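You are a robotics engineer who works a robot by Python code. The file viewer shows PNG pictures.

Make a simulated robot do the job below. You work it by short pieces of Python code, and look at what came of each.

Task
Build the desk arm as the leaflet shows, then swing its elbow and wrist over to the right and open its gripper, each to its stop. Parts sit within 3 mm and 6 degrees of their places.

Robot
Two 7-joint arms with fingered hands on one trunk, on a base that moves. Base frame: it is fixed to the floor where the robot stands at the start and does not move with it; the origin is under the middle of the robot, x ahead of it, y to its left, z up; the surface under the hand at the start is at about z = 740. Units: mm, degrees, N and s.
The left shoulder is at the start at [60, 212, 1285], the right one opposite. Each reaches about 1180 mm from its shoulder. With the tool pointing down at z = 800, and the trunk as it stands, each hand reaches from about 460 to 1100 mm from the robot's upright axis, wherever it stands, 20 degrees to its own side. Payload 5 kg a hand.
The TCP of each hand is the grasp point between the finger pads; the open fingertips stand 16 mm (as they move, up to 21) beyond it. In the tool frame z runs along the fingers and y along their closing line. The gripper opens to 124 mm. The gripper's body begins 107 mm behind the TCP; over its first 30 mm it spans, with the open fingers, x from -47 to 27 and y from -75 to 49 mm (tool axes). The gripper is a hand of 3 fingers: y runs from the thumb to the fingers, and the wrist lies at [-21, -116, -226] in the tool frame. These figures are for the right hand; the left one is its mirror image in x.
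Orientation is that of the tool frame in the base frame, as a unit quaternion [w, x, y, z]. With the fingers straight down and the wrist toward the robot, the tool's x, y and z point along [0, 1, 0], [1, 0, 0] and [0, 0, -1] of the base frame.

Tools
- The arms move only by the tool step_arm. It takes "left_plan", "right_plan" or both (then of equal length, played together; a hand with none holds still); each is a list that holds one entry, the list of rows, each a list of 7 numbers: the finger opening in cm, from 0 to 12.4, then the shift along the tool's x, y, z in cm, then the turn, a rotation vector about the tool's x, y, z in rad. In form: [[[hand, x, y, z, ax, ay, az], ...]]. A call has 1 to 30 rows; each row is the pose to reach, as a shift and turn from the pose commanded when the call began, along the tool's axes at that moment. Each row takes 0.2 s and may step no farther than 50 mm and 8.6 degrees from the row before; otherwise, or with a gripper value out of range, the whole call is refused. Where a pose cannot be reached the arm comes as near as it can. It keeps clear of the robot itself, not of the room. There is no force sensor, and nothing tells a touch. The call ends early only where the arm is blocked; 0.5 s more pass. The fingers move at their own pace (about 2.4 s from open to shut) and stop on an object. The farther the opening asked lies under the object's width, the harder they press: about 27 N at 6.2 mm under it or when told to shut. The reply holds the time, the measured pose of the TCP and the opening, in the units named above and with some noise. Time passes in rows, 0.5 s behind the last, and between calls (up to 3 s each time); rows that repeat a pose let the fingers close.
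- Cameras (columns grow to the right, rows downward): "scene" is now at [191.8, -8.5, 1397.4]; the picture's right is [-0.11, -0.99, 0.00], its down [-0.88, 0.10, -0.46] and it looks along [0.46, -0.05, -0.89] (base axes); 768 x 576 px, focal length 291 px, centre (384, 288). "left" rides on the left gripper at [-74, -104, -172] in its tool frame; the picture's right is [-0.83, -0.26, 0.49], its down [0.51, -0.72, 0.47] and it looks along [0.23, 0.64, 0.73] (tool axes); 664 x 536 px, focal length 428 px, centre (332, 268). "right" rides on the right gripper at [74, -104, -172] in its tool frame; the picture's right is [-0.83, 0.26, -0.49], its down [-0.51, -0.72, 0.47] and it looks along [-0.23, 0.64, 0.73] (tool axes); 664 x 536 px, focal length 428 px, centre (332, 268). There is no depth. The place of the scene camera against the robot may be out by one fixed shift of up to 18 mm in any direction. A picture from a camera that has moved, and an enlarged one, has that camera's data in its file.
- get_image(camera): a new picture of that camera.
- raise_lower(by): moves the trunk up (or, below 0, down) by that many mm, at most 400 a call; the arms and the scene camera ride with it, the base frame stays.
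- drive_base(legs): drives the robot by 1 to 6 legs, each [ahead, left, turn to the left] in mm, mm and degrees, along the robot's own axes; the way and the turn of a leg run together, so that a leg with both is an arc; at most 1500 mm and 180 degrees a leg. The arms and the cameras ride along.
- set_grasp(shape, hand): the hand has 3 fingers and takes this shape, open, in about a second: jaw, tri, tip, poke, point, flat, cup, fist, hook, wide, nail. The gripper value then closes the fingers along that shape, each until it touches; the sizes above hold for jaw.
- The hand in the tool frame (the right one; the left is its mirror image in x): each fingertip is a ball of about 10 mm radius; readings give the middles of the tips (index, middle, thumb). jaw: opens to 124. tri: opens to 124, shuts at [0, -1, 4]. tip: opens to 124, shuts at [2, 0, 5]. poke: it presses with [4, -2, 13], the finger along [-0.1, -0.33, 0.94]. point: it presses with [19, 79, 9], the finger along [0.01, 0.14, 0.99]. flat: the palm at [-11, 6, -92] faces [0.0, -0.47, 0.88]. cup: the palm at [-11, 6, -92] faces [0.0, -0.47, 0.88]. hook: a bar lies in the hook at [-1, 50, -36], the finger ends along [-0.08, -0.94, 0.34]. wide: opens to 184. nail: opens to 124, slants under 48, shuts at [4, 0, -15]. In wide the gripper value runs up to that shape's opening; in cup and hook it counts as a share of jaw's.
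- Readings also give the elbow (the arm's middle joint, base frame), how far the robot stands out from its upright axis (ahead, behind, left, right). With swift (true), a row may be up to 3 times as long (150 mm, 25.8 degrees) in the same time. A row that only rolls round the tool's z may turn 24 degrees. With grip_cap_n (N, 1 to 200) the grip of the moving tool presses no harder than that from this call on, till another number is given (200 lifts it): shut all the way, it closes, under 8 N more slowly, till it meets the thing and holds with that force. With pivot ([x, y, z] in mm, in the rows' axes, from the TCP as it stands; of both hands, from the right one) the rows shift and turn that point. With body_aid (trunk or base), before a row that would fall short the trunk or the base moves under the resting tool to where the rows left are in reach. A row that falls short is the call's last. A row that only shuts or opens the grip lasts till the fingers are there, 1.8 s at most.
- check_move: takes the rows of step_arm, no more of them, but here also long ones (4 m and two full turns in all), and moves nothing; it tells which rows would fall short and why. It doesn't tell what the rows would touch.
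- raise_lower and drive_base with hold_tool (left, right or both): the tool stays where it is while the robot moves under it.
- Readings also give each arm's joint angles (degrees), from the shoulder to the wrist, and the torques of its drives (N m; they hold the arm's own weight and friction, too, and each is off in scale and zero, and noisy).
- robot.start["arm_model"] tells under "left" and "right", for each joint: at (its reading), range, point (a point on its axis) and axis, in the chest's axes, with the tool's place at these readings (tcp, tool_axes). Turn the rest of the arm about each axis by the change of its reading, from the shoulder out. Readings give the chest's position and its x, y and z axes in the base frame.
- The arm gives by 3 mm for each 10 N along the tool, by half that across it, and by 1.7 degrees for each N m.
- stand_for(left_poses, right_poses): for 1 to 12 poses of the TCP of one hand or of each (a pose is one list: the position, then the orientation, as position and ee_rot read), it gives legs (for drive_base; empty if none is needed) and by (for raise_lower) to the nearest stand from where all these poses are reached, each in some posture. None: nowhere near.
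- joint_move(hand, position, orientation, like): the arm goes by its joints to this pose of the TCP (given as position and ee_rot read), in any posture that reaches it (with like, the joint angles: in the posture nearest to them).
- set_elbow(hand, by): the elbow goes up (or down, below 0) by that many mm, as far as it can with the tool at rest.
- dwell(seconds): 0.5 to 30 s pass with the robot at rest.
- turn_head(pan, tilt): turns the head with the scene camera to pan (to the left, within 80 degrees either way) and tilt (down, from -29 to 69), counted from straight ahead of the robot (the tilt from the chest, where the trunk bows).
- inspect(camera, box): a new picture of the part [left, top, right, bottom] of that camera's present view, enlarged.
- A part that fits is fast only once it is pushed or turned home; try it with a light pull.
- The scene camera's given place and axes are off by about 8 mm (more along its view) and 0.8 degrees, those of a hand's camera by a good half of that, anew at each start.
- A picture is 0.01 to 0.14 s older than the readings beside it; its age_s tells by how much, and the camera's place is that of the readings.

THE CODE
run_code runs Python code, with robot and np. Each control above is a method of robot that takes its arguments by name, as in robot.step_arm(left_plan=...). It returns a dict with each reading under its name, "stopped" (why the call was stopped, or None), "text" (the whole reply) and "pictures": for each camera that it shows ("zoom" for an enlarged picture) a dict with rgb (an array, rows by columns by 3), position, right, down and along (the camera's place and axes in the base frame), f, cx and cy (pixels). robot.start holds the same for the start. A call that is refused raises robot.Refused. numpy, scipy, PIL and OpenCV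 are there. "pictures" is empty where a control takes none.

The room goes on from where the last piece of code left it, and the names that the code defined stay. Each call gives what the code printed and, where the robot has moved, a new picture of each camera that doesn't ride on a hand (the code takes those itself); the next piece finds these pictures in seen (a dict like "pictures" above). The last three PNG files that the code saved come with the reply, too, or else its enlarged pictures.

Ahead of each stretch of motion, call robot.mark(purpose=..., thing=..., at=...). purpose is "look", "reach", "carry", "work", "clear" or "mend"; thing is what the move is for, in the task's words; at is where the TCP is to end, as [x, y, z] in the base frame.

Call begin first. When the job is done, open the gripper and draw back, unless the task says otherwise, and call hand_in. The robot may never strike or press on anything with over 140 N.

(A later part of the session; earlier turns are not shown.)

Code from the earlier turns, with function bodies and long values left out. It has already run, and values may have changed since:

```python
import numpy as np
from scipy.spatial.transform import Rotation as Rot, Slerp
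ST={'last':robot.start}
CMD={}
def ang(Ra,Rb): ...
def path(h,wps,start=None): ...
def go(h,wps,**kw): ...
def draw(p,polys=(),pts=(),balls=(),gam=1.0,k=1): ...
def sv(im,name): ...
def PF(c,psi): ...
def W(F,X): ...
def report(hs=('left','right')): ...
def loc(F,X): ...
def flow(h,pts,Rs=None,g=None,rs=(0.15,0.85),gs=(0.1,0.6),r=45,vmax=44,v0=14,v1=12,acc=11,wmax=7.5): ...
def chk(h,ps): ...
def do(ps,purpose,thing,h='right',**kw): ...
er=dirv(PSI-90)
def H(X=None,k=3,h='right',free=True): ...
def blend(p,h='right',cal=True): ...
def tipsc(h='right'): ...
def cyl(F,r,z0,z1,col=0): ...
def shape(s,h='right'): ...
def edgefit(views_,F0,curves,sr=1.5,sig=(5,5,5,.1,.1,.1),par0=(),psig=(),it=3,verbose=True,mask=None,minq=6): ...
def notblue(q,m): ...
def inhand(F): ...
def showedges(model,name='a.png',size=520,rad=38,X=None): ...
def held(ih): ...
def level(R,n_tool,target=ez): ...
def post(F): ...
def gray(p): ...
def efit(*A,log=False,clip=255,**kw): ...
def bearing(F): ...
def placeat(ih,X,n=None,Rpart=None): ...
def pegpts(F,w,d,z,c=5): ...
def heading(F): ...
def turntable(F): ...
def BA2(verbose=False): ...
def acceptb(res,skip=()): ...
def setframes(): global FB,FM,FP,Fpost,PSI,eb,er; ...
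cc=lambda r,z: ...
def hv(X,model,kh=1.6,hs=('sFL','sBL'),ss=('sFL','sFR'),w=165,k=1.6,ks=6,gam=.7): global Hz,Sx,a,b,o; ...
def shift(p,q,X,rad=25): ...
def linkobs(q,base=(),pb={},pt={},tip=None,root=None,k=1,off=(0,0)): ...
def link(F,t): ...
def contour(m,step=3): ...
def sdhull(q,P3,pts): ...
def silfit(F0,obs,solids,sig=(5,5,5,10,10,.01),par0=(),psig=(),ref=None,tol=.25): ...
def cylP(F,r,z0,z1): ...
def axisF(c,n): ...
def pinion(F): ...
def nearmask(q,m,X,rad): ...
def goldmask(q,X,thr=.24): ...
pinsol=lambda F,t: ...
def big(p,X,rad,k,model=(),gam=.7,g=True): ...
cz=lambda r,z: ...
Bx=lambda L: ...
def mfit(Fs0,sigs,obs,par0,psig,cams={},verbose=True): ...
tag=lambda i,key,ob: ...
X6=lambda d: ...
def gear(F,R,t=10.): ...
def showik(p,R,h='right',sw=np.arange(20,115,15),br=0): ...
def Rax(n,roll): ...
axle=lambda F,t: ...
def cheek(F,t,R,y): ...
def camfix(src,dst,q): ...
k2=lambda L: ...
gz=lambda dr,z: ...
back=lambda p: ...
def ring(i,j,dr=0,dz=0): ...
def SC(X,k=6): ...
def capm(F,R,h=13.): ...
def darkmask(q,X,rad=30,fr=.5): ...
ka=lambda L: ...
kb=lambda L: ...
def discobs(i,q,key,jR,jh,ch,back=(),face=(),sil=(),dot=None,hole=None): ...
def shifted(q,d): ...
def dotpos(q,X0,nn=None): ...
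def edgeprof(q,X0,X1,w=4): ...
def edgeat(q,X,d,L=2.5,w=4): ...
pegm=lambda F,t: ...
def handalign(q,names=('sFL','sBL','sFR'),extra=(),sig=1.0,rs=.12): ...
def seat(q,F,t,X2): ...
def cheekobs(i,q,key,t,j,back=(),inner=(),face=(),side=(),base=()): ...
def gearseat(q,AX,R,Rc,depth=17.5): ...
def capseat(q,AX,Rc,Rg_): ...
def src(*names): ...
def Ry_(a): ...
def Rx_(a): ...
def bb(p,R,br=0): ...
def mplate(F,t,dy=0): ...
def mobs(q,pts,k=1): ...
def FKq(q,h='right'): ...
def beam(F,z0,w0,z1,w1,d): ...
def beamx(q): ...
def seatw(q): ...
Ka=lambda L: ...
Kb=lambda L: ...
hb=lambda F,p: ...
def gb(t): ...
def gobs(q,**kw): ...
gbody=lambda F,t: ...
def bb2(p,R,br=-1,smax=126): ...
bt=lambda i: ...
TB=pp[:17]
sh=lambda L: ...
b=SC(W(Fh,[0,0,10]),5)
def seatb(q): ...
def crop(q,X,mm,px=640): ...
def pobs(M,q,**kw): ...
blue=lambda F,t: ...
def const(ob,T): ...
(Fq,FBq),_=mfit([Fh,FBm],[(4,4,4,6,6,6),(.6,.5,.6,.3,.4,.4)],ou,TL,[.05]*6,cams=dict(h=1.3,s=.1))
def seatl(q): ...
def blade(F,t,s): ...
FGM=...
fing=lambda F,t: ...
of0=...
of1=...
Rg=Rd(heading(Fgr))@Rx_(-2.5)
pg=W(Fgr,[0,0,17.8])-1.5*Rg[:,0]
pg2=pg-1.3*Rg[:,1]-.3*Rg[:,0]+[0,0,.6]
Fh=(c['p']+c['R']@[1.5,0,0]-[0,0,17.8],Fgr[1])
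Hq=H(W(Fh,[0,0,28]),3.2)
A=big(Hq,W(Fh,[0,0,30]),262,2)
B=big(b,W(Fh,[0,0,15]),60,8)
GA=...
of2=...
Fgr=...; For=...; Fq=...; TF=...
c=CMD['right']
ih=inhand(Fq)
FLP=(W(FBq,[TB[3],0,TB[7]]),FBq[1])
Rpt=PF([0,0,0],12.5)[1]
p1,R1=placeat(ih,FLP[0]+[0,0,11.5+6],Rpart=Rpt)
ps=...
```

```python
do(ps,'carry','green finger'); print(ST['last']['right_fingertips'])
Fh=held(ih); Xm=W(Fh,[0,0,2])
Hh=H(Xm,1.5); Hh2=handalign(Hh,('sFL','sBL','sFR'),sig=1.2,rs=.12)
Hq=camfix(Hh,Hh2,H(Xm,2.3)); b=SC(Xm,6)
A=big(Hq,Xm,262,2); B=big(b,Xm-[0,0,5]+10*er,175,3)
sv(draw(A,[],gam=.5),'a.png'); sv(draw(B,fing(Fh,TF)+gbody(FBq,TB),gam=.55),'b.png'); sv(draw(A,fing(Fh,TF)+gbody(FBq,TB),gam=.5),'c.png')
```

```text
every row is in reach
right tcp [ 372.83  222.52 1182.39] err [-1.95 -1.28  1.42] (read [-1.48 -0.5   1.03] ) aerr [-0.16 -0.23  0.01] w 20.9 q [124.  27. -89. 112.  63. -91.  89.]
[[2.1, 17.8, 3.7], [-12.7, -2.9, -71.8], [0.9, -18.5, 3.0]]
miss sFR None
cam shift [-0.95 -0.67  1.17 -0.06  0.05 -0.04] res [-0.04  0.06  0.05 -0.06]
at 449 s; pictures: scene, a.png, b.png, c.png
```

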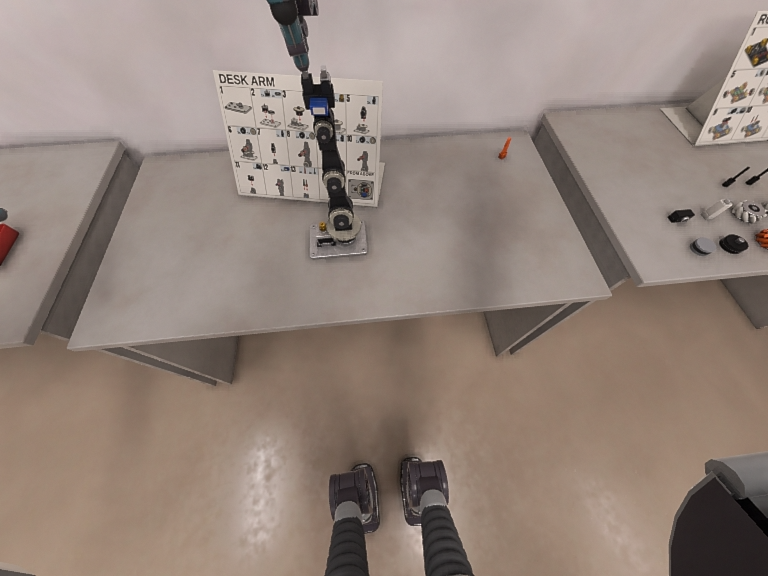

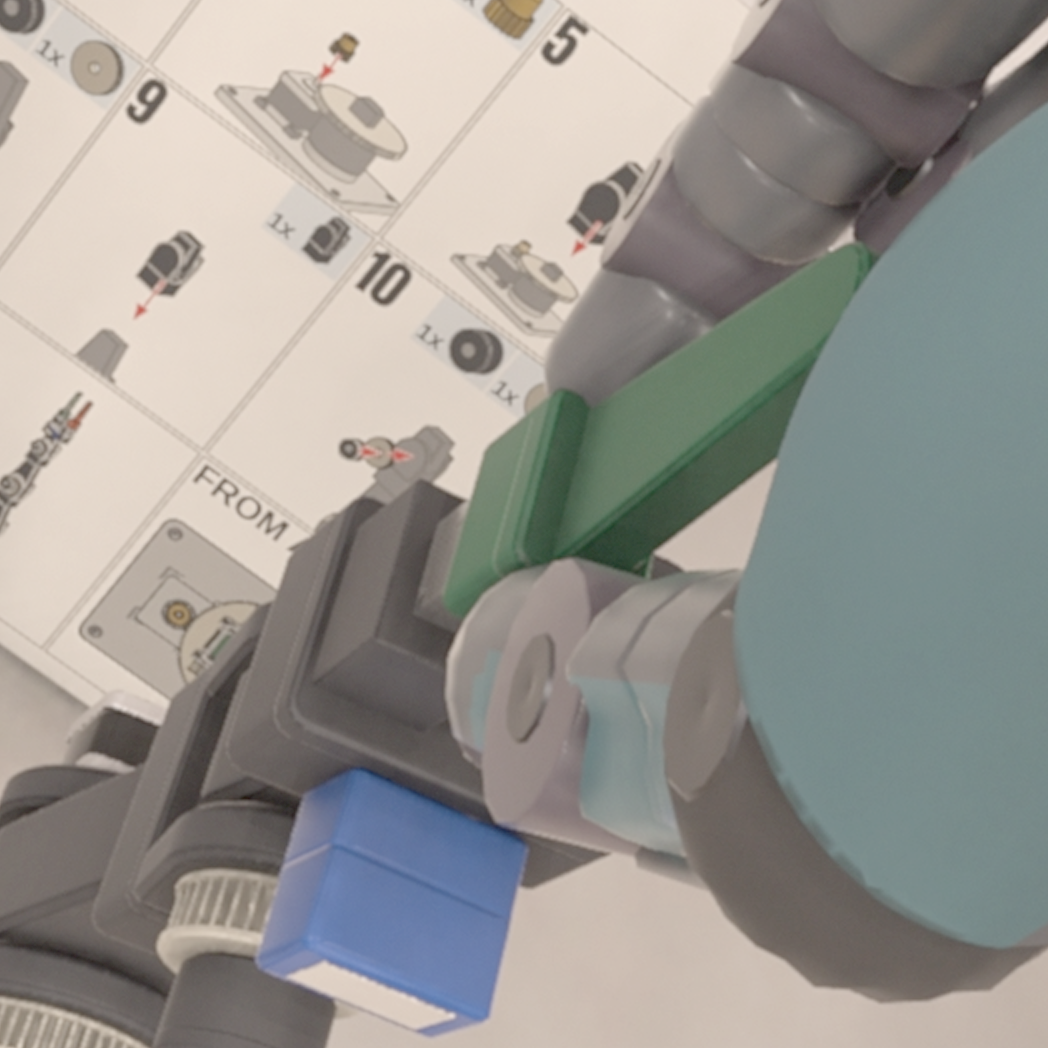

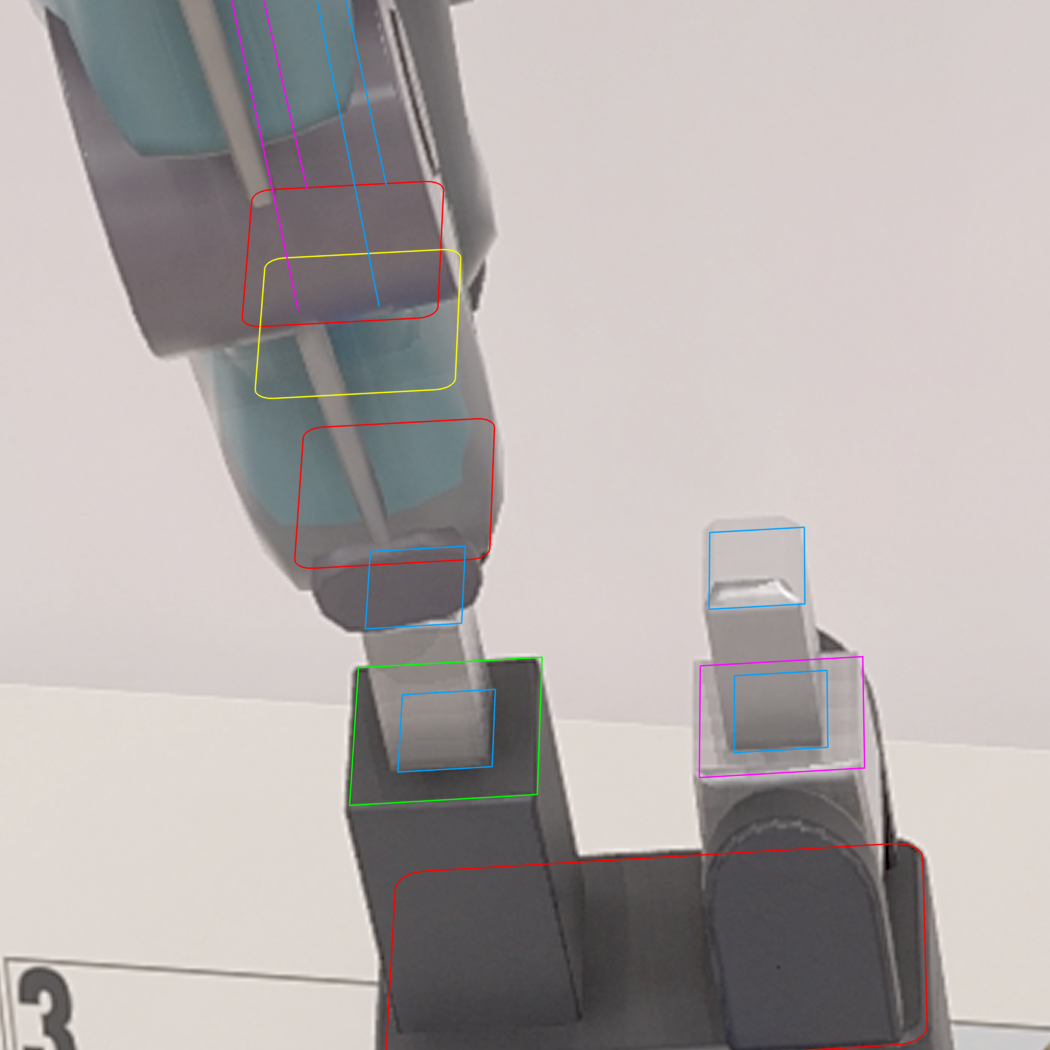

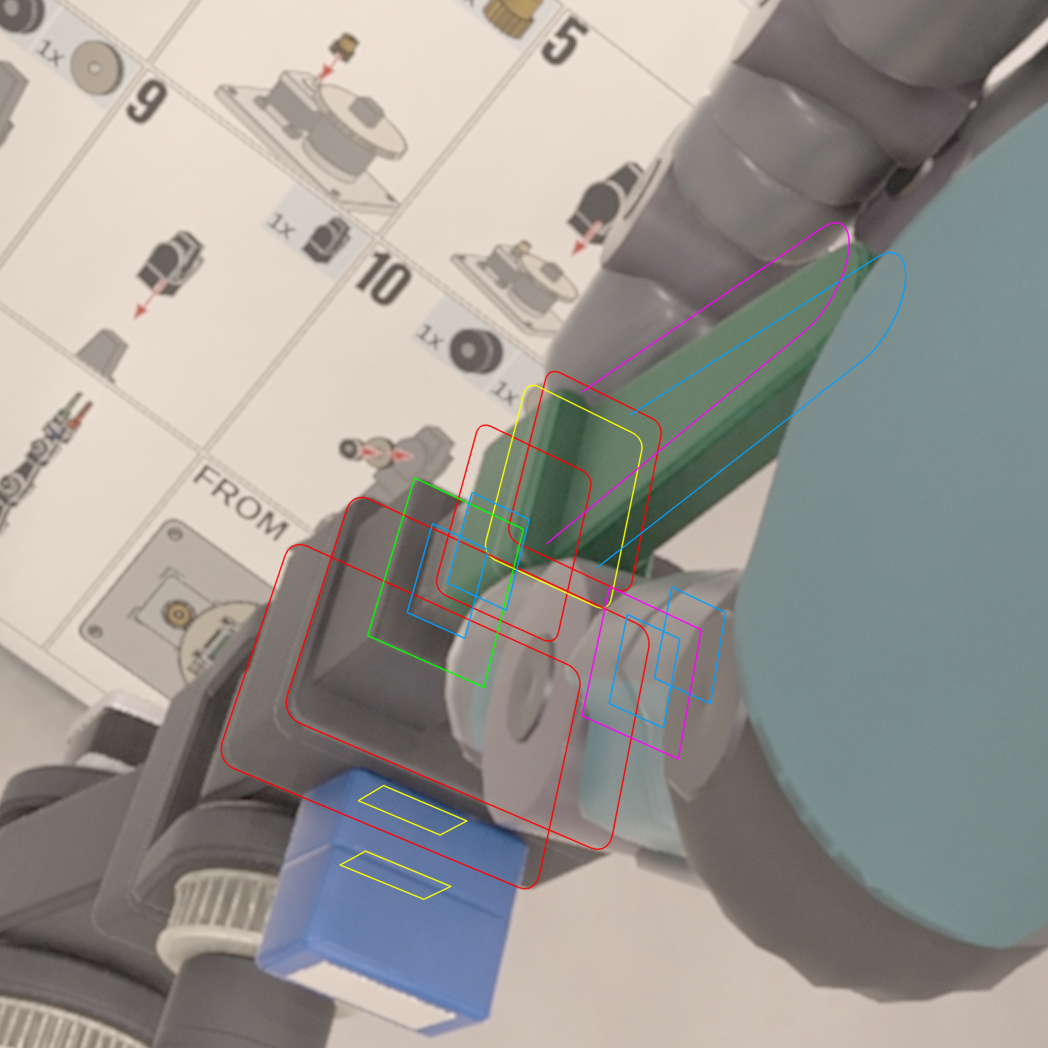

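```python
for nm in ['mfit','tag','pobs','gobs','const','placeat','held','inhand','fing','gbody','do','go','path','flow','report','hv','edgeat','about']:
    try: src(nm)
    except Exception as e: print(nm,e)
import linecache
ks=[k for k in linecache.cache if k.startswith('code')]
ks.sort(key=lambda s:int(s[4:]) if s[4:].isdigit() else 0)
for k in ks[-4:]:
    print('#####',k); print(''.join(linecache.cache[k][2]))
```

```text
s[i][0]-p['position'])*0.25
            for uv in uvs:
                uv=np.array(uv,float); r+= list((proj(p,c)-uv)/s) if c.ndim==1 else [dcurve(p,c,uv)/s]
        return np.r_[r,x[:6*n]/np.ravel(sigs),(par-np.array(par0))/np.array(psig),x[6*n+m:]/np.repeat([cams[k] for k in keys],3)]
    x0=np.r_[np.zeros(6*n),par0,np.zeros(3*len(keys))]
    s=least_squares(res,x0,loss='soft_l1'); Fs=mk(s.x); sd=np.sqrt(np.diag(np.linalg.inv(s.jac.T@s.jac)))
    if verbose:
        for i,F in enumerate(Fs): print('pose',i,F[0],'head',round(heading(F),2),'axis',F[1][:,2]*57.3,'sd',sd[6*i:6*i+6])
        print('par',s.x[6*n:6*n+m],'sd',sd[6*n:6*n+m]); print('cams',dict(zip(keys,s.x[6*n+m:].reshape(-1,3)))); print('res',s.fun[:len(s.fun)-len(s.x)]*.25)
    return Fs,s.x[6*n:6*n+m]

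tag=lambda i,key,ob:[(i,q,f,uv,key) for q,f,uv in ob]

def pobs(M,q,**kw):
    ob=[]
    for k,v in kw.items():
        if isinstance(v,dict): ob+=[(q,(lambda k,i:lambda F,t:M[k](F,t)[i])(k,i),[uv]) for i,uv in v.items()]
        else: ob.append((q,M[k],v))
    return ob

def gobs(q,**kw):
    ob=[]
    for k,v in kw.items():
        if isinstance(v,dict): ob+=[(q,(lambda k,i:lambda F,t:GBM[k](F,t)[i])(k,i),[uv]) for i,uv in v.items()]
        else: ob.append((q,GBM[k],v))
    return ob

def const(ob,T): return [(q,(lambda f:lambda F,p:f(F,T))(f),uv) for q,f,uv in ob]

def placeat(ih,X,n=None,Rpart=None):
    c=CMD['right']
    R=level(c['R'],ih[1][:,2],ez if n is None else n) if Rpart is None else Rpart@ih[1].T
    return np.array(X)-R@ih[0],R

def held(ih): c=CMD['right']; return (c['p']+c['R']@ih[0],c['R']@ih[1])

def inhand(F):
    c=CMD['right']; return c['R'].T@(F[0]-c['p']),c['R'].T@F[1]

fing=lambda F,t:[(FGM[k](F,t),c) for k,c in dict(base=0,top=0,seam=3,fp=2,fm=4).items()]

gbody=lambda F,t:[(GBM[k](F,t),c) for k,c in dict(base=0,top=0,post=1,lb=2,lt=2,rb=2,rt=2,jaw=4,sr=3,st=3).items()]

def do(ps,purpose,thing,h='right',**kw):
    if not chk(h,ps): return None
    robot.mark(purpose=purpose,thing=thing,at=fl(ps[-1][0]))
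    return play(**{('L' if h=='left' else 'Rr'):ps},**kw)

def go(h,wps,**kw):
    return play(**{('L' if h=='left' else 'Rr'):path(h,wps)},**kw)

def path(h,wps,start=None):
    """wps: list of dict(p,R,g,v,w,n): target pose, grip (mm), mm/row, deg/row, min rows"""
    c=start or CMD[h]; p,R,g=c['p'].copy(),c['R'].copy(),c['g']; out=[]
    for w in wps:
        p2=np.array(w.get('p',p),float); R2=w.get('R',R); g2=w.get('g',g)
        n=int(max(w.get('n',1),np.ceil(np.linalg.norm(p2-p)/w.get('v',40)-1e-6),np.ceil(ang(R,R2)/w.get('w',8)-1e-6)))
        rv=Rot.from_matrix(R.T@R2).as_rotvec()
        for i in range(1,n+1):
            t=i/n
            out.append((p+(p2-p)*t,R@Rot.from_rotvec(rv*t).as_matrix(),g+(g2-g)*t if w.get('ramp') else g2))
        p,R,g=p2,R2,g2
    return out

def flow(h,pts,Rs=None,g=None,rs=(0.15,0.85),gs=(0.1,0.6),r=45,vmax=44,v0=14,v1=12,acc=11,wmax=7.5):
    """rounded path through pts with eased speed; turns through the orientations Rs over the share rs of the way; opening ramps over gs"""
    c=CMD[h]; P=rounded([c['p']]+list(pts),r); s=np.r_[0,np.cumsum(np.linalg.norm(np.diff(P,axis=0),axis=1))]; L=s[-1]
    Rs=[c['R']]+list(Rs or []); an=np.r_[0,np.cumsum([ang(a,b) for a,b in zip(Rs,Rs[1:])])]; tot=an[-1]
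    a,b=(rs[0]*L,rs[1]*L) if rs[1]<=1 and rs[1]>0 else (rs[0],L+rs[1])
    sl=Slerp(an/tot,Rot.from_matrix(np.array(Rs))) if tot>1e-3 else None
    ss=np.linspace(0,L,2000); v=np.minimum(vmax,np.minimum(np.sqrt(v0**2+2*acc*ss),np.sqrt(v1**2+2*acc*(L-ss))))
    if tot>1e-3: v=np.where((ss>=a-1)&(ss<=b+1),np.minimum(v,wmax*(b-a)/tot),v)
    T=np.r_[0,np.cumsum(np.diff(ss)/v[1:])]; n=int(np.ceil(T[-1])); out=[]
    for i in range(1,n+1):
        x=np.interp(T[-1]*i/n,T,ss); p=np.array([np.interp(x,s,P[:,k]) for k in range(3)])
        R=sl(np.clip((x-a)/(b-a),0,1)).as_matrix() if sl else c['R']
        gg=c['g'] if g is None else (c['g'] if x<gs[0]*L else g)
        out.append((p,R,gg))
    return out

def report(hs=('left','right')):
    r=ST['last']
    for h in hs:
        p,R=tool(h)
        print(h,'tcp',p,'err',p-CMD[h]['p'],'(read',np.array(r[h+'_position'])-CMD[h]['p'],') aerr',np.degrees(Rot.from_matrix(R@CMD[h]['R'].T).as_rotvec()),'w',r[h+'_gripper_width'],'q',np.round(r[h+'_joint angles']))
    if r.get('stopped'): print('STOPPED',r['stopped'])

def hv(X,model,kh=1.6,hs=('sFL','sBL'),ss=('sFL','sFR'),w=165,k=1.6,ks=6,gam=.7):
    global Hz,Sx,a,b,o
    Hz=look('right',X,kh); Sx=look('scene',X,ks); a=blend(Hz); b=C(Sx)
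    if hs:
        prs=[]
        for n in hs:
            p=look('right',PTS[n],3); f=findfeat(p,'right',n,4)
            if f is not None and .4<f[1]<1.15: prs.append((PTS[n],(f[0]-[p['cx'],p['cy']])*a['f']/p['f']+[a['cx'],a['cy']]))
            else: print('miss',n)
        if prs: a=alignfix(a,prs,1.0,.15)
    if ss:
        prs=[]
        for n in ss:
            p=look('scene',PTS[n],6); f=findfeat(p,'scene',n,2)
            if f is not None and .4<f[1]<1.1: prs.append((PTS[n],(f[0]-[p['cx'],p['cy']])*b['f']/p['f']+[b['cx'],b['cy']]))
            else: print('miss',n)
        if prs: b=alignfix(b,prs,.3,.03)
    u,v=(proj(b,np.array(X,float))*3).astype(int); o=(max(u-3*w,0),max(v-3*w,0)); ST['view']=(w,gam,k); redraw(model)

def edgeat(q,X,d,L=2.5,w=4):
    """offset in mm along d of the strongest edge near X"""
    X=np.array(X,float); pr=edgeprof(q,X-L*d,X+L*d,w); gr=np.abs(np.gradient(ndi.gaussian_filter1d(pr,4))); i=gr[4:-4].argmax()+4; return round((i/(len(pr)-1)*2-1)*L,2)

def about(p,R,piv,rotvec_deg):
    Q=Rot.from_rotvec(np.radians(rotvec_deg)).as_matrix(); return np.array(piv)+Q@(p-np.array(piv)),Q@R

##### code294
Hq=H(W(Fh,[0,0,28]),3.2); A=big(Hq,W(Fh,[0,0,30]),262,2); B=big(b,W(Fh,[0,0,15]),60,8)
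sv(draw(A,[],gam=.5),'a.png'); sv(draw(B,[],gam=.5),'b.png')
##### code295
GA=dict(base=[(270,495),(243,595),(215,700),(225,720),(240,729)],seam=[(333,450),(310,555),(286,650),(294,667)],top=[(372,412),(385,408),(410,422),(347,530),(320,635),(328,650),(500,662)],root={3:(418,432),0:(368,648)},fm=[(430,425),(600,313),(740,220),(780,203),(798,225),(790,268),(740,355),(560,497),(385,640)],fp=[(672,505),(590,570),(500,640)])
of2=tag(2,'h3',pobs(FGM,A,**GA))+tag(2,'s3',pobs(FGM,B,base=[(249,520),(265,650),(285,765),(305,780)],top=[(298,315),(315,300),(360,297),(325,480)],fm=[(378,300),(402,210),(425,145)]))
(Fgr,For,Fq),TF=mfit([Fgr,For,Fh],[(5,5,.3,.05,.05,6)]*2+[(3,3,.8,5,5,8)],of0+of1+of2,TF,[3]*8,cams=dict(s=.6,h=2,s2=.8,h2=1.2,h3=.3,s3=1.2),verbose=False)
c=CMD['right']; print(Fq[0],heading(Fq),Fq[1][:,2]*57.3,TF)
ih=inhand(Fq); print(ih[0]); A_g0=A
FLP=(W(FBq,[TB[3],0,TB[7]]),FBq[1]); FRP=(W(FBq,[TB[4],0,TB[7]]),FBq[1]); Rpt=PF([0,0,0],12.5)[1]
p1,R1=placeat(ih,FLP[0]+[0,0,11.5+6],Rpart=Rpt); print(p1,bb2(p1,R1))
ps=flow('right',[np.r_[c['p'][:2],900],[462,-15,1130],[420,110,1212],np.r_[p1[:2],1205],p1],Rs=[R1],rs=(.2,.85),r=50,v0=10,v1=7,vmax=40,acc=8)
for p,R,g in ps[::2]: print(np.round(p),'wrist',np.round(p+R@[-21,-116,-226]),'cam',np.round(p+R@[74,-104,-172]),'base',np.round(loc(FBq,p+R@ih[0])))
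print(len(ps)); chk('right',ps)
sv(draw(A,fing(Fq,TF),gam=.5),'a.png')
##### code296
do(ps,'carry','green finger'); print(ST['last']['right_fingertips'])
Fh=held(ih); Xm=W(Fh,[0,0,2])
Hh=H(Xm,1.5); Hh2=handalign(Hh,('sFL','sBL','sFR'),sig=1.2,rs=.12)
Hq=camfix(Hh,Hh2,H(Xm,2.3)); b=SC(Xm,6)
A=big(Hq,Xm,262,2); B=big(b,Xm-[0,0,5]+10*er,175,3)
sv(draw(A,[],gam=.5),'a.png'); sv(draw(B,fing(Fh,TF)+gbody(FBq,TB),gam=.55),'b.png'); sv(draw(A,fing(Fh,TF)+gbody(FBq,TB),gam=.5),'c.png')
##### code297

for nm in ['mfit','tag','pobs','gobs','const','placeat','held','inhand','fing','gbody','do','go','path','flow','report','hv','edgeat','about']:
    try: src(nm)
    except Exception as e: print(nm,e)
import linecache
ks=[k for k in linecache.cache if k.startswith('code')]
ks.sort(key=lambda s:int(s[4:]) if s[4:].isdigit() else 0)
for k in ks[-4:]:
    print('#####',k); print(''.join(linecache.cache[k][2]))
at 449 s; pictures: none, as the robot has not moved
```

```python
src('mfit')
sv(draw(A,[],gam=.5),'a.png'); sv(draw(B,fing(Fh,TF)+gbody(FBq,TB),gam=.55),'b.png'); sv(draw(A,fing(Fh,TF)+gbody(FBq,TB),gam=.5),'c.png')
print(TB,TF); print(FBq[0],heading(FBq),FBq[1][:,2]*57.3)
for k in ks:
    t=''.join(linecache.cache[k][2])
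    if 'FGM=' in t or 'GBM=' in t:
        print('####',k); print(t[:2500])
```

```text
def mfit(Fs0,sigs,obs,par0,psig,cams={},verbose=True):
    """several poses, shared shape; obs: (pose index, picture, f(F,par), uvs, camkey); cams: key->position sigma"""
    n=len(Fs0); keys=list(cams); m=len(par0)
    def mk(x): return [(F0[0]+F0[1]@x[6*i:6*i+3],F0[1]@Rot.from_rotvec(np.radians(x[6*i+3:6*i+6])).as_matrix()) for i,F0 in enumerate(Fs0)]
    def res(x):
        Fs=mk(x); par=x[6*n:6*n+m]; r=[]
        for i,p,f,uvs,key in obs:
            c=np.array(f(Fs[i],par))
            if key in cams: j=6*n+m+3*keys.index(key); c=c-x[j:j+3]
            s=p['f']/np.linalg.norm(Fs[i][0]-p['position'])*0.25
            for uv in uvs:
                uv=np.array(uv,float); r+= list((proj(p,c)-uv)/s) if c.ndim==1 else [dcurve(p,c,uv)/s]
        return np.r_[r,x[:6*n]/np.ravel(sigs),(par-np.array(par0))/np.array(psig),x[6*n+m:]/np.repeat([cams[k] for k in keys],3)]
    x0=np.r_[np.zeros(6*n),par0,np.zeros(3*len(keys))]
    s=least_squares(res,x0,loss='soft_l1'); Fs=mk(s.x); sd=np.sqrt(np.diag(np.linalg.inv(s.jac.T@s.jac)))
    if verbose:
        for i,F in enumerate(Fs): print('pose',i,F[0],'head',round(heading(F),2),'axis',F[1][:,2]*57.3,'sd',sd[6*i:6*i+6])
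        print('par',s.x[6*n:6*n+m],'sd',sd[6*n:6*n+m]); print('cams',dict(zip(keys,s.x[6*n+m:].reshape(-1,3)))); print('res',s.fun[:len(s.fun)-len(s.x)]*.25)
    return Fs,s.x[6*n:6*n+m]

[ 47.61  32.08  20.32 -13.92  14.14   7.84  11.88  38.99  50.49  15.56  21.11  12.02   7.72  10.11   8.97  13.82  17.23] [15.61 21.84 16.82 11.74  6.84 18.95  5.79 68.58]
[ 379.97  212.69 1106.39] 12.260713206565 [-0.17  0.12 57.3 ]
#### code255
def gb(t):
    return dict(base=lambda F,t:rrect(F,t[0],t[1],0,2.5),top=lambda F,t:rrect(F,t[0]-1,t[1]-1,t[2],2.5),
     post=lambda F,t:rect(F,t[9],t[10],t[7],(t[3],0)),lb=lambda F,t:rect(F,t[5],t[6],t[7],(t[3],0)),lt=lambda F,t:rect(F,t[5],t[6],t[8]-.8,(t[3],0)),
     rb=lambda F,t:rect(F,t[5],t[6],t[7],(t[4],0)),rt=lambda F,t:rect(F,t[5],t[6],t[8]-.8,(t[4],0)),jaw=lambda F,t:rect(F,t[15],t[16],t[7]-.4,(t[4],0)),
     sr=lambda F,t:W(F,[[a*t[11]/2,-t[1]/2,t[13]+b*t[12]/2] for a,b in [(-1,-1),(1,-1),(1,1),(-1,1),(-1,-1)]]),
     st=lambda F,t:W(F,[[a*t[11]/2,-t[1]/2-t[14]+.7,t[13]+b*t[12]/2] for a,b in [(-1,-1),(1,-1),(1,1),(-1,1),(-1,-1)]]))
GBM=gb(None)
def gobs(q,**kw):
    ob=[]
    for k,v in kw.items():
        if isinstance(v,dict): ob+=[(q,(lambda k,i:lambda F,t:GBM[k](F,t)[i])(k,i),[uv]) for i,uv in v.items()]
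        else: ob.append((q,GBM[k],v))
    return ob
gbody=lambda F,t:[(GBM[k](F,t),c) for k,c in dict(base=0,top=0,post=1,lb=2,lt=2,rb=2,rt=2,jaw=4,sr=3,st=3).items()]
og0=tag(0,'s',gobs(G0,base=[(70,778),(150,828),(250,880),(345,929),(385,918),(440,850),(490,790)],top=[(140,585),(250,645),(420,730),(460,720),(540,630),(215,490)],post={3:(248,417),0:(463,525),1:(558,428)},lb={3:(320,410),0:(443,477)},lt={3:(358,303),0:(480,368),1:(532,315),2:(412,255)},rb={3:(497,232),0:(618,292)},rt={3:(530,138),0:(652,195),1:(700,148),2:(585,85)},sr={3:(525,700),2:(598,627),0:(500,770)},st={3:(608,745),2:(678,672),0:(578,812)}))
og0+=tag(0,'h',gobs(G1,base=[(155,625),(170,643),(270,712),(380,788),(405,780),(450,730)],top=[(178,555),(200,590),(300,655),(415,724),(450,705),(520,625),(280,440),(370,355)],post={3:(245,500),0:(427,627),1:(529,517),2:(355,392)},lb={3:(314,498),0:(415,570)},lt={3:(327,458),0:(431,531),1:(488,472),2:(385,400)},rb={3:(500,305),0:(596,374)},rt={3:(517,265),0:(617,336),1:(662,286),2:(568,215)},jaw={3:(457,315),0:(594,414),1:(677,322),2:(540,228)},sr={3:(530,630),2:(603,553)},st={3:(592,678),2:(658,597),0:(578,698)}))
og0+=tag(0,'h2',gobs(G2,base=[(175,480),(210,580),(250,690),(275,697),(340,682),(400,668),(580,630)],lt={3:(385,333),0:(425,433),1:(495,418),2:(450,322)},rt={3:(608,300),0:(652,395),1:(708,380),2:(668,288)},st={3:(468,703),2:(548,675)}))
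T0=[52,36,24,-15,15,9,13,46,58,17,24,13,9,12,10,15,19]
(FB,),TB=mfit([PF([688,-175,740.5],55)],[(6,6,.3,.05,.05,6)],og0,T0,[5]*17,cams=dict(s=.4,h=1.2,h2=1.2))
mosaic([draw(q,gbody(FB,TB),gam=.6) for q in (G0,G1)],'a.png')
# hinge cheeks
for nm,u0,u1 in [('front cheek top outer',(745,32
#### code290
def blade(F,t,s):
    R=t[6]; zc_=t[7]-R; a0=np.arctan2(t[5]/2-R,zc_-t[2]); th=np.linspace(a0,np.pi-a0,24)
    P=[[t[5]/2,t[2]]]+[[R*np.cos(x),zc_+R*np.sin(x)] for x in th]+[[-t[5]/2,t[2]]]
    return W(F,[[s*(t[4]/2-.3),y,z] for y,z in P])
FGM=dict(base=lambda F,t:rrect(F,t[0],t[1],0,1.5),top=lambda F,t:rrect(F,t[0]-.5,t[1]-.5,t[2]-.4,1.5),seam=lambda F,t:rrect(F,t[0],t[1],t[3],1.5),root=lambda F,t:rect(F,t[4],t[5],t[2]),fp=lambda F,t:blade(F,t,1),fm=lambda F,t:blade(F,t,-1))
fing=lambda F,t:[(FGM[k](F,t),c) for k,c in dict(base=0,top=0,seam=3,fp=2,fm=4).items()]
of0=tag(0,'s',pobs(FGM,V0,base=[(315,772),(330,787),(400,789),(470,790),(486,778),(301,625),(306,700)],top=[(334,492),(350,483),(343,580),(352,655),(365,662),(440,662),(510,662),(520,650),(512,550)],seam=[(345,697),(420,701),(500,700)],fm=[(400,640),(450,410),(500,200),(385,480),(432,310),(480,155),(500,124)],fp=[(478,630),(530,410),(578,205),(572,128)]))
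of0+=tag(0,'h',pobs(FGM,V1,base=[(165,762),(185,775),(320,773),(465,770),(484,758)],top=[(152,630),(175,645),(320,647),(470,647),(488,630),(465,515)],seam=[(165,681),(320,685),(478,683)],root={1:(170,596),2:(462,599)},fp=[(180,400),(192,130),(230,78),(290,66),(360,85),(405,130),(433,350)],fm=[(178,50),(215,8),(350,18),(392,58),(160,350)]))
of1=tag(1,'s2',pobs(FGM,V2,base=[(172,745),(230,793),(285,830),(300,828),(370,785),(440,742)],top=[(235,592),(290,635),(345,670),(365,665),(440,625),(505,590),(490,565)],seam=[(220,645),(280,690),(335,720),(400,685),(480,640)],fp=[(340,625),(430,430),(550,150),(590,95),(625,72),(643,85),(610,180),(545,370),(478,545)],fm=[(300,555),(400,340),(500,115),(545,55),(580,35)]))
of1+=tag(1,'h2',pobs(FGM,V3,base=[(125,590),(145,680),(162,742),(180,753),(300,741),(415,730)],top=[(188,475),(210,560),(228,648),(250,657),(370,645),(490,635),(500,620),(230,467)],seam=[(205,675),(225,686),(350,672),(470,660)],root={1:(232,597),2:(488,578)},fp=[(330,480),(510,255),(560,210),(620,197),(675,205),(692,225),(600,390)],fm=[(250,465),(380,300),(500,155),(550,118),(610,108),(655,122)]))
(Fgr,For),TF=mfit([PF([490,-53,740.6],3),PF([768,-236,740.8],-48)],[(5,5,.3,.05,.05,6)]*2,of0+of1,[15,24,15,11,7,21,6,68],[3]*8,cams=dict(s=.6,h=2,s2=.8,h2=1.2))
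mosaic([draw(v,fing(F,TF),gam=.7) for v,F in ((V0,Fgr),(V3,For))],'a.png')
at 449 s; pictures: a.png, b.png, c.png
```

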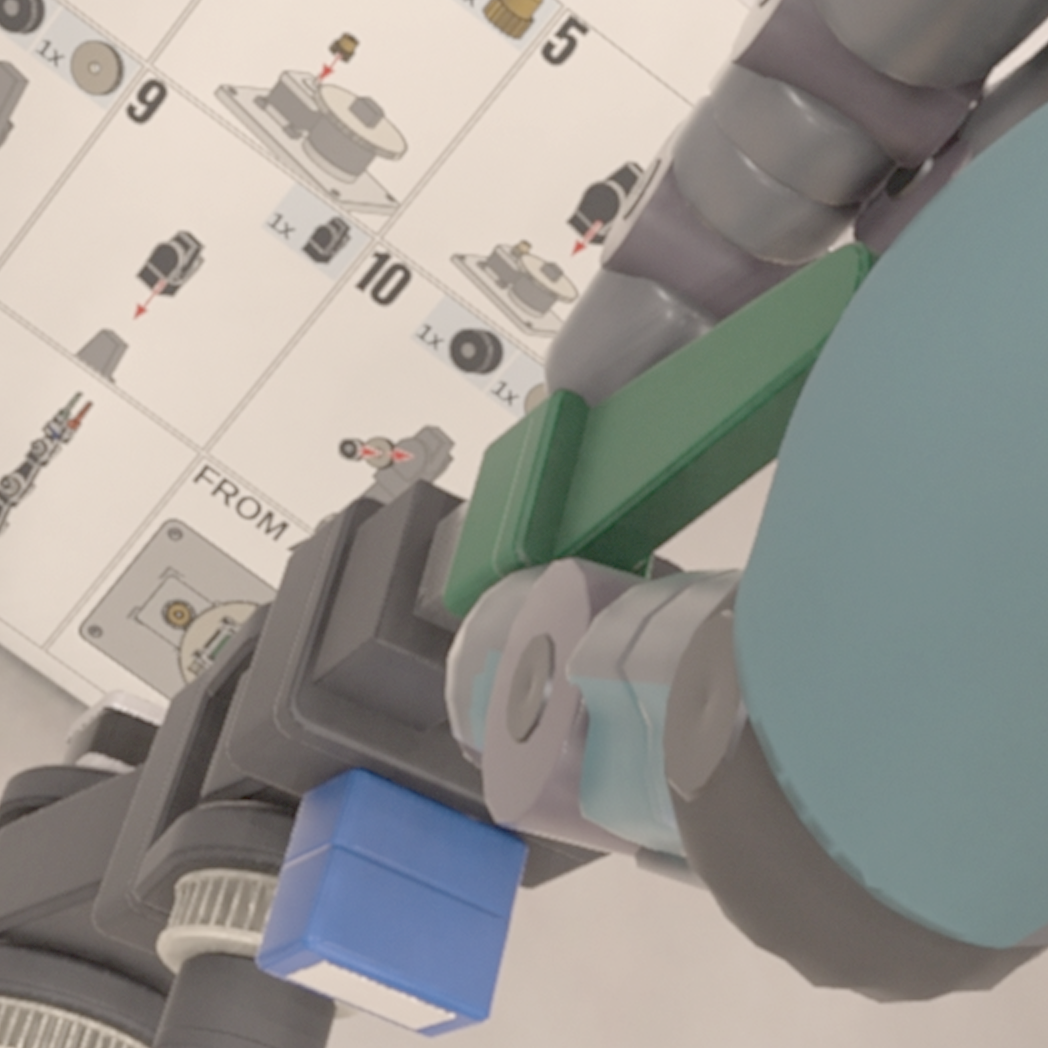

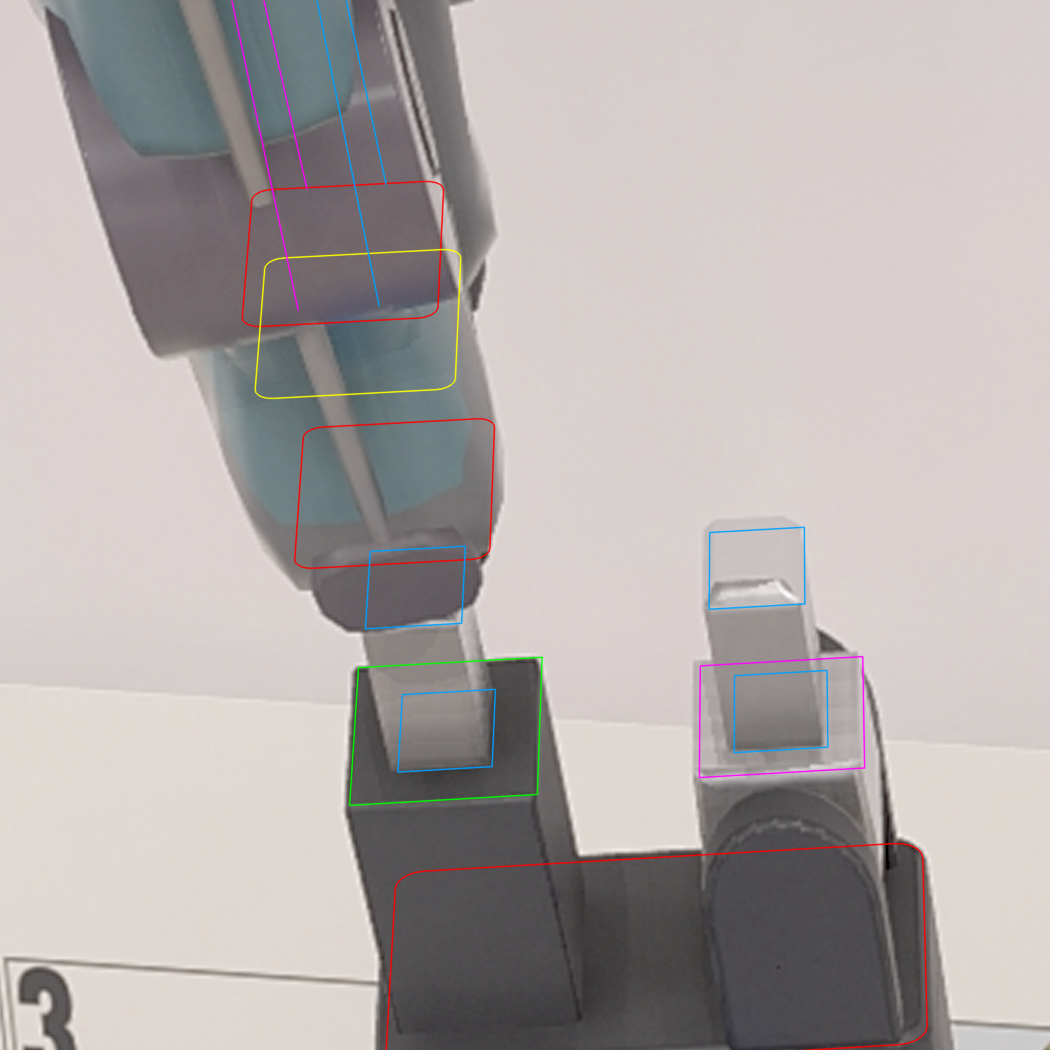

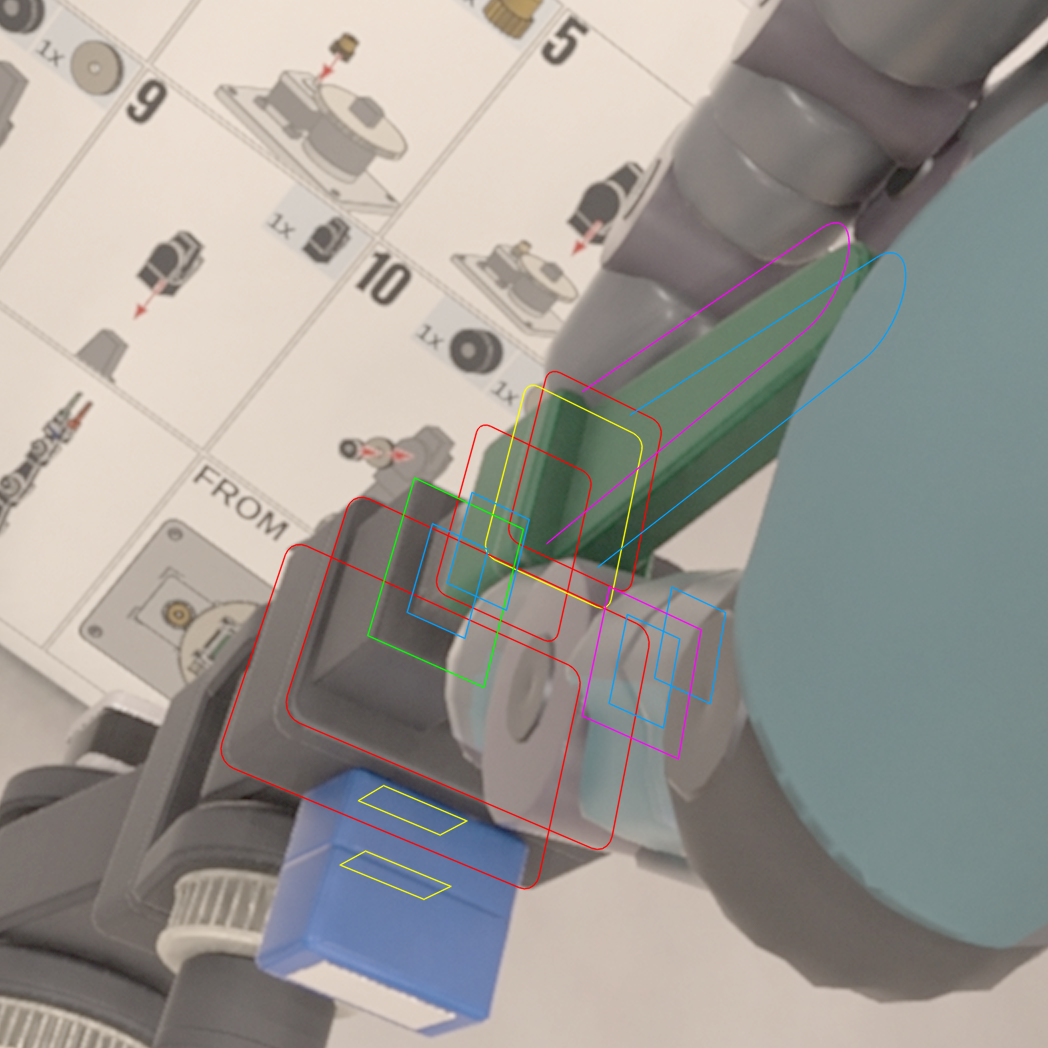

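```python
GA1=dict(base=[(485,452),(465,525),(445,600),(452,613)],seam=[(531,420),(508,560)],top=[(558,393),(568,389),(585,400),(535,480),(520,555),(650,568)],root={3:(588,408),0:(555,556)},fm=[(600,400),(710,330),(815,262),(852,243),(866,260),(815,365),(690,457),(570,550)],fp=[(775,460),(700,520),(655,556)])
ob_f=tag(0,'h',pobs(FGM,A,**GA1))
ob_b=tag(1,'h',const(gobs(A,post={3:(420,480),0:(378,638)},lb={3:(438,523),0:(414,612)},base=[(295,552),(260,650),(228,745),(240,772),(300,797),(527,887)],top=[(350,507),(322,610),(293,705),(305,727),(400,768)]),TB))
ob_s=tag(1,'s',const(gobs(B,post={0:(347,807),1:(535,796),3:(355,668),2:(540,657)},lb={0:(393,772),1:(490,766)},jaw={0:(696,779),3:(694,660),2:(860,652)},rb={0:(728,750),1:(823,746)},rt={0:(706,608),1:(800,603)}),TB))
(Fq,FB2),_=mfit([Fh,FBq],[(3,3,.7,5,5,8),(.6,.6,.4,.4,.4,1)],ob_f+ob_b+ob_s,TF,[.2]*8,cams=dict(h=1.0,s=.3))
print('finger rel peg',loc((W(FB2,[TB[3],0,TB[7]]),FB2[1]),Fq[0]),'rot',np.degrees(Rot.from_matrix(FB2[1].T@Fq[1]).as_rotvec()))
print('Fh',Fh[0],heading(Fh),Fh[1][:,2]*57.3); print(inhand(Fq)[0]); report(('right',))
print(ST['last']['right_fingertips'])
```

```text
pose 0 [ 375.36  225.51 1162.76] head 13.11 axis [ 0.12 -0.38 57.3 ] sd [0.41 0.58 0.65 0.43 0.33 0.66]
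pose 1 [ 379.93  212.79 1106.5 ] head 12.61 axis [-0.24  0.28 57.3 ] sd [0.3  0.47 0.3  0.23 0.18 0.27]
par [15.56 21.83 16.76 11.81  7.02 18.88  5.85 68.58] sd [0.17 0.18 0.18 0.21 0.2  0.2  0.18 0.2 ]
cams {'h': array([ 0.02,  0.77, -0.75]), 's': array([ 0.02, -0.07,  0.02])}
res [-0.18 -0.02  0.14  0.05 -0.   -1.2  -0.16  0.06 -0.25  0.07  0.15  0.11  0.07 -0.06 -0.01  0.66 -0.26 -0.07 -0.02  0.02  0.   -0.51  0.1   0.26  0.3  -0.06
 -0.29 -0.   -0.07 -0.54  0.04  0.04  0.34 -0.06  0.38 -0.19 -0.02  0.09  0.08  0.15 -0.22  0.48 -0.1  -0.03  0.2   0.35 -0.04 -0.08 -0.07 -0.2  -0.1   0.06
 -0.26 -0.01  0.18  0.07 -0.13  0.07  0.01 -0.31  0.21  0.49 -0.18  0.23  0.31  0.12  0.16 -0.11 -0.08 -0.03  0.11 -0.15]
finger rel peg [ 0.83 -1.52 17.34] rot [-0.2   0.72  0.5 ]
Fh [ 376.89  226.38 1162.84] 12.500000000000021 [ 0.   0.  57.3]
[ 1.33  0.16 18.25]
right tcp [ 372.83  222.52 1182.39] err [-1.95 -1.28  1.42] (read [-1.48 -0.5   1.03] ) aerr [-0.16 -0.23  0.01] w 20.9 q [124.  27. -89. 112.  63. -91.  89.]
[[2.1, 17.8, 3.7], [-12.7, -2.9, -71.8], [0.9, -18.5, 3.0]]
at 449 s; pictures: none, as the robot has not moved
```

```python
ih=inhand(Fq); FLP=(W(FB2,[TB[3],0,TB[7]]),FB2[1]); FRP=(W(FB2,[TB[4],0,TB[7]]),FB2[1])
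p1,R1=placeat(ih,W(FLP,[0,0,12.8]),Rpart=FB2[1]); c=CMD['right']; print(p1-c['p'],ang(R1,c['R']))
do(path('right',[dict(p=p1,R=R1,n=2)]),'carry','green finger')
def lookf(dz=2):
    global Fh,Xm,A,B,Hq
    Fh=held(ih); Xm=W(Fh,[0,0,dz])
    Hh=H(Xm,1.5); Hh2=handalign(Hh,('sFL','sBL','sFR'),sig=1.2,rs=.12)
    Hq=camfix(Hh,Hh2,H(Xm,4)); b=SC(Xm,6)
    A=big(Hq,Xm,262,2); B=big(b,Xm-[0,0,5]+10*er,175,3)
lookf()
sv(draw(A,[],gam=.5),'a.png'); sv(draw(B,fing(Fh,TF)+gbody(FB2,TB),gam=.55),'b.png'); sv(draw(A,fing(Fh,TF)+gbody(FB2,TB),gam=.5),'c.png')
```

```text
[ 1.19  1.33 -4.53] 0.8984383144435831
every row is in reach
right tcp [ 375.03  225.94 1176.85] err [-0.95  0.81  0.41] (read [-0.48  0.27  0.26] ) aerr [0.05 0.06 0.08] w 21.1 q [126.  26. -90. 112.  63. -91.  90.]
miss sFR None
cam shift [-1.96 -0.07  0.7  -0.    0.11 -0.06] res [-0.06  0.03  0.06 -0.03]
at 450 s; pictures: scene, a.png, b.png, c.png
```

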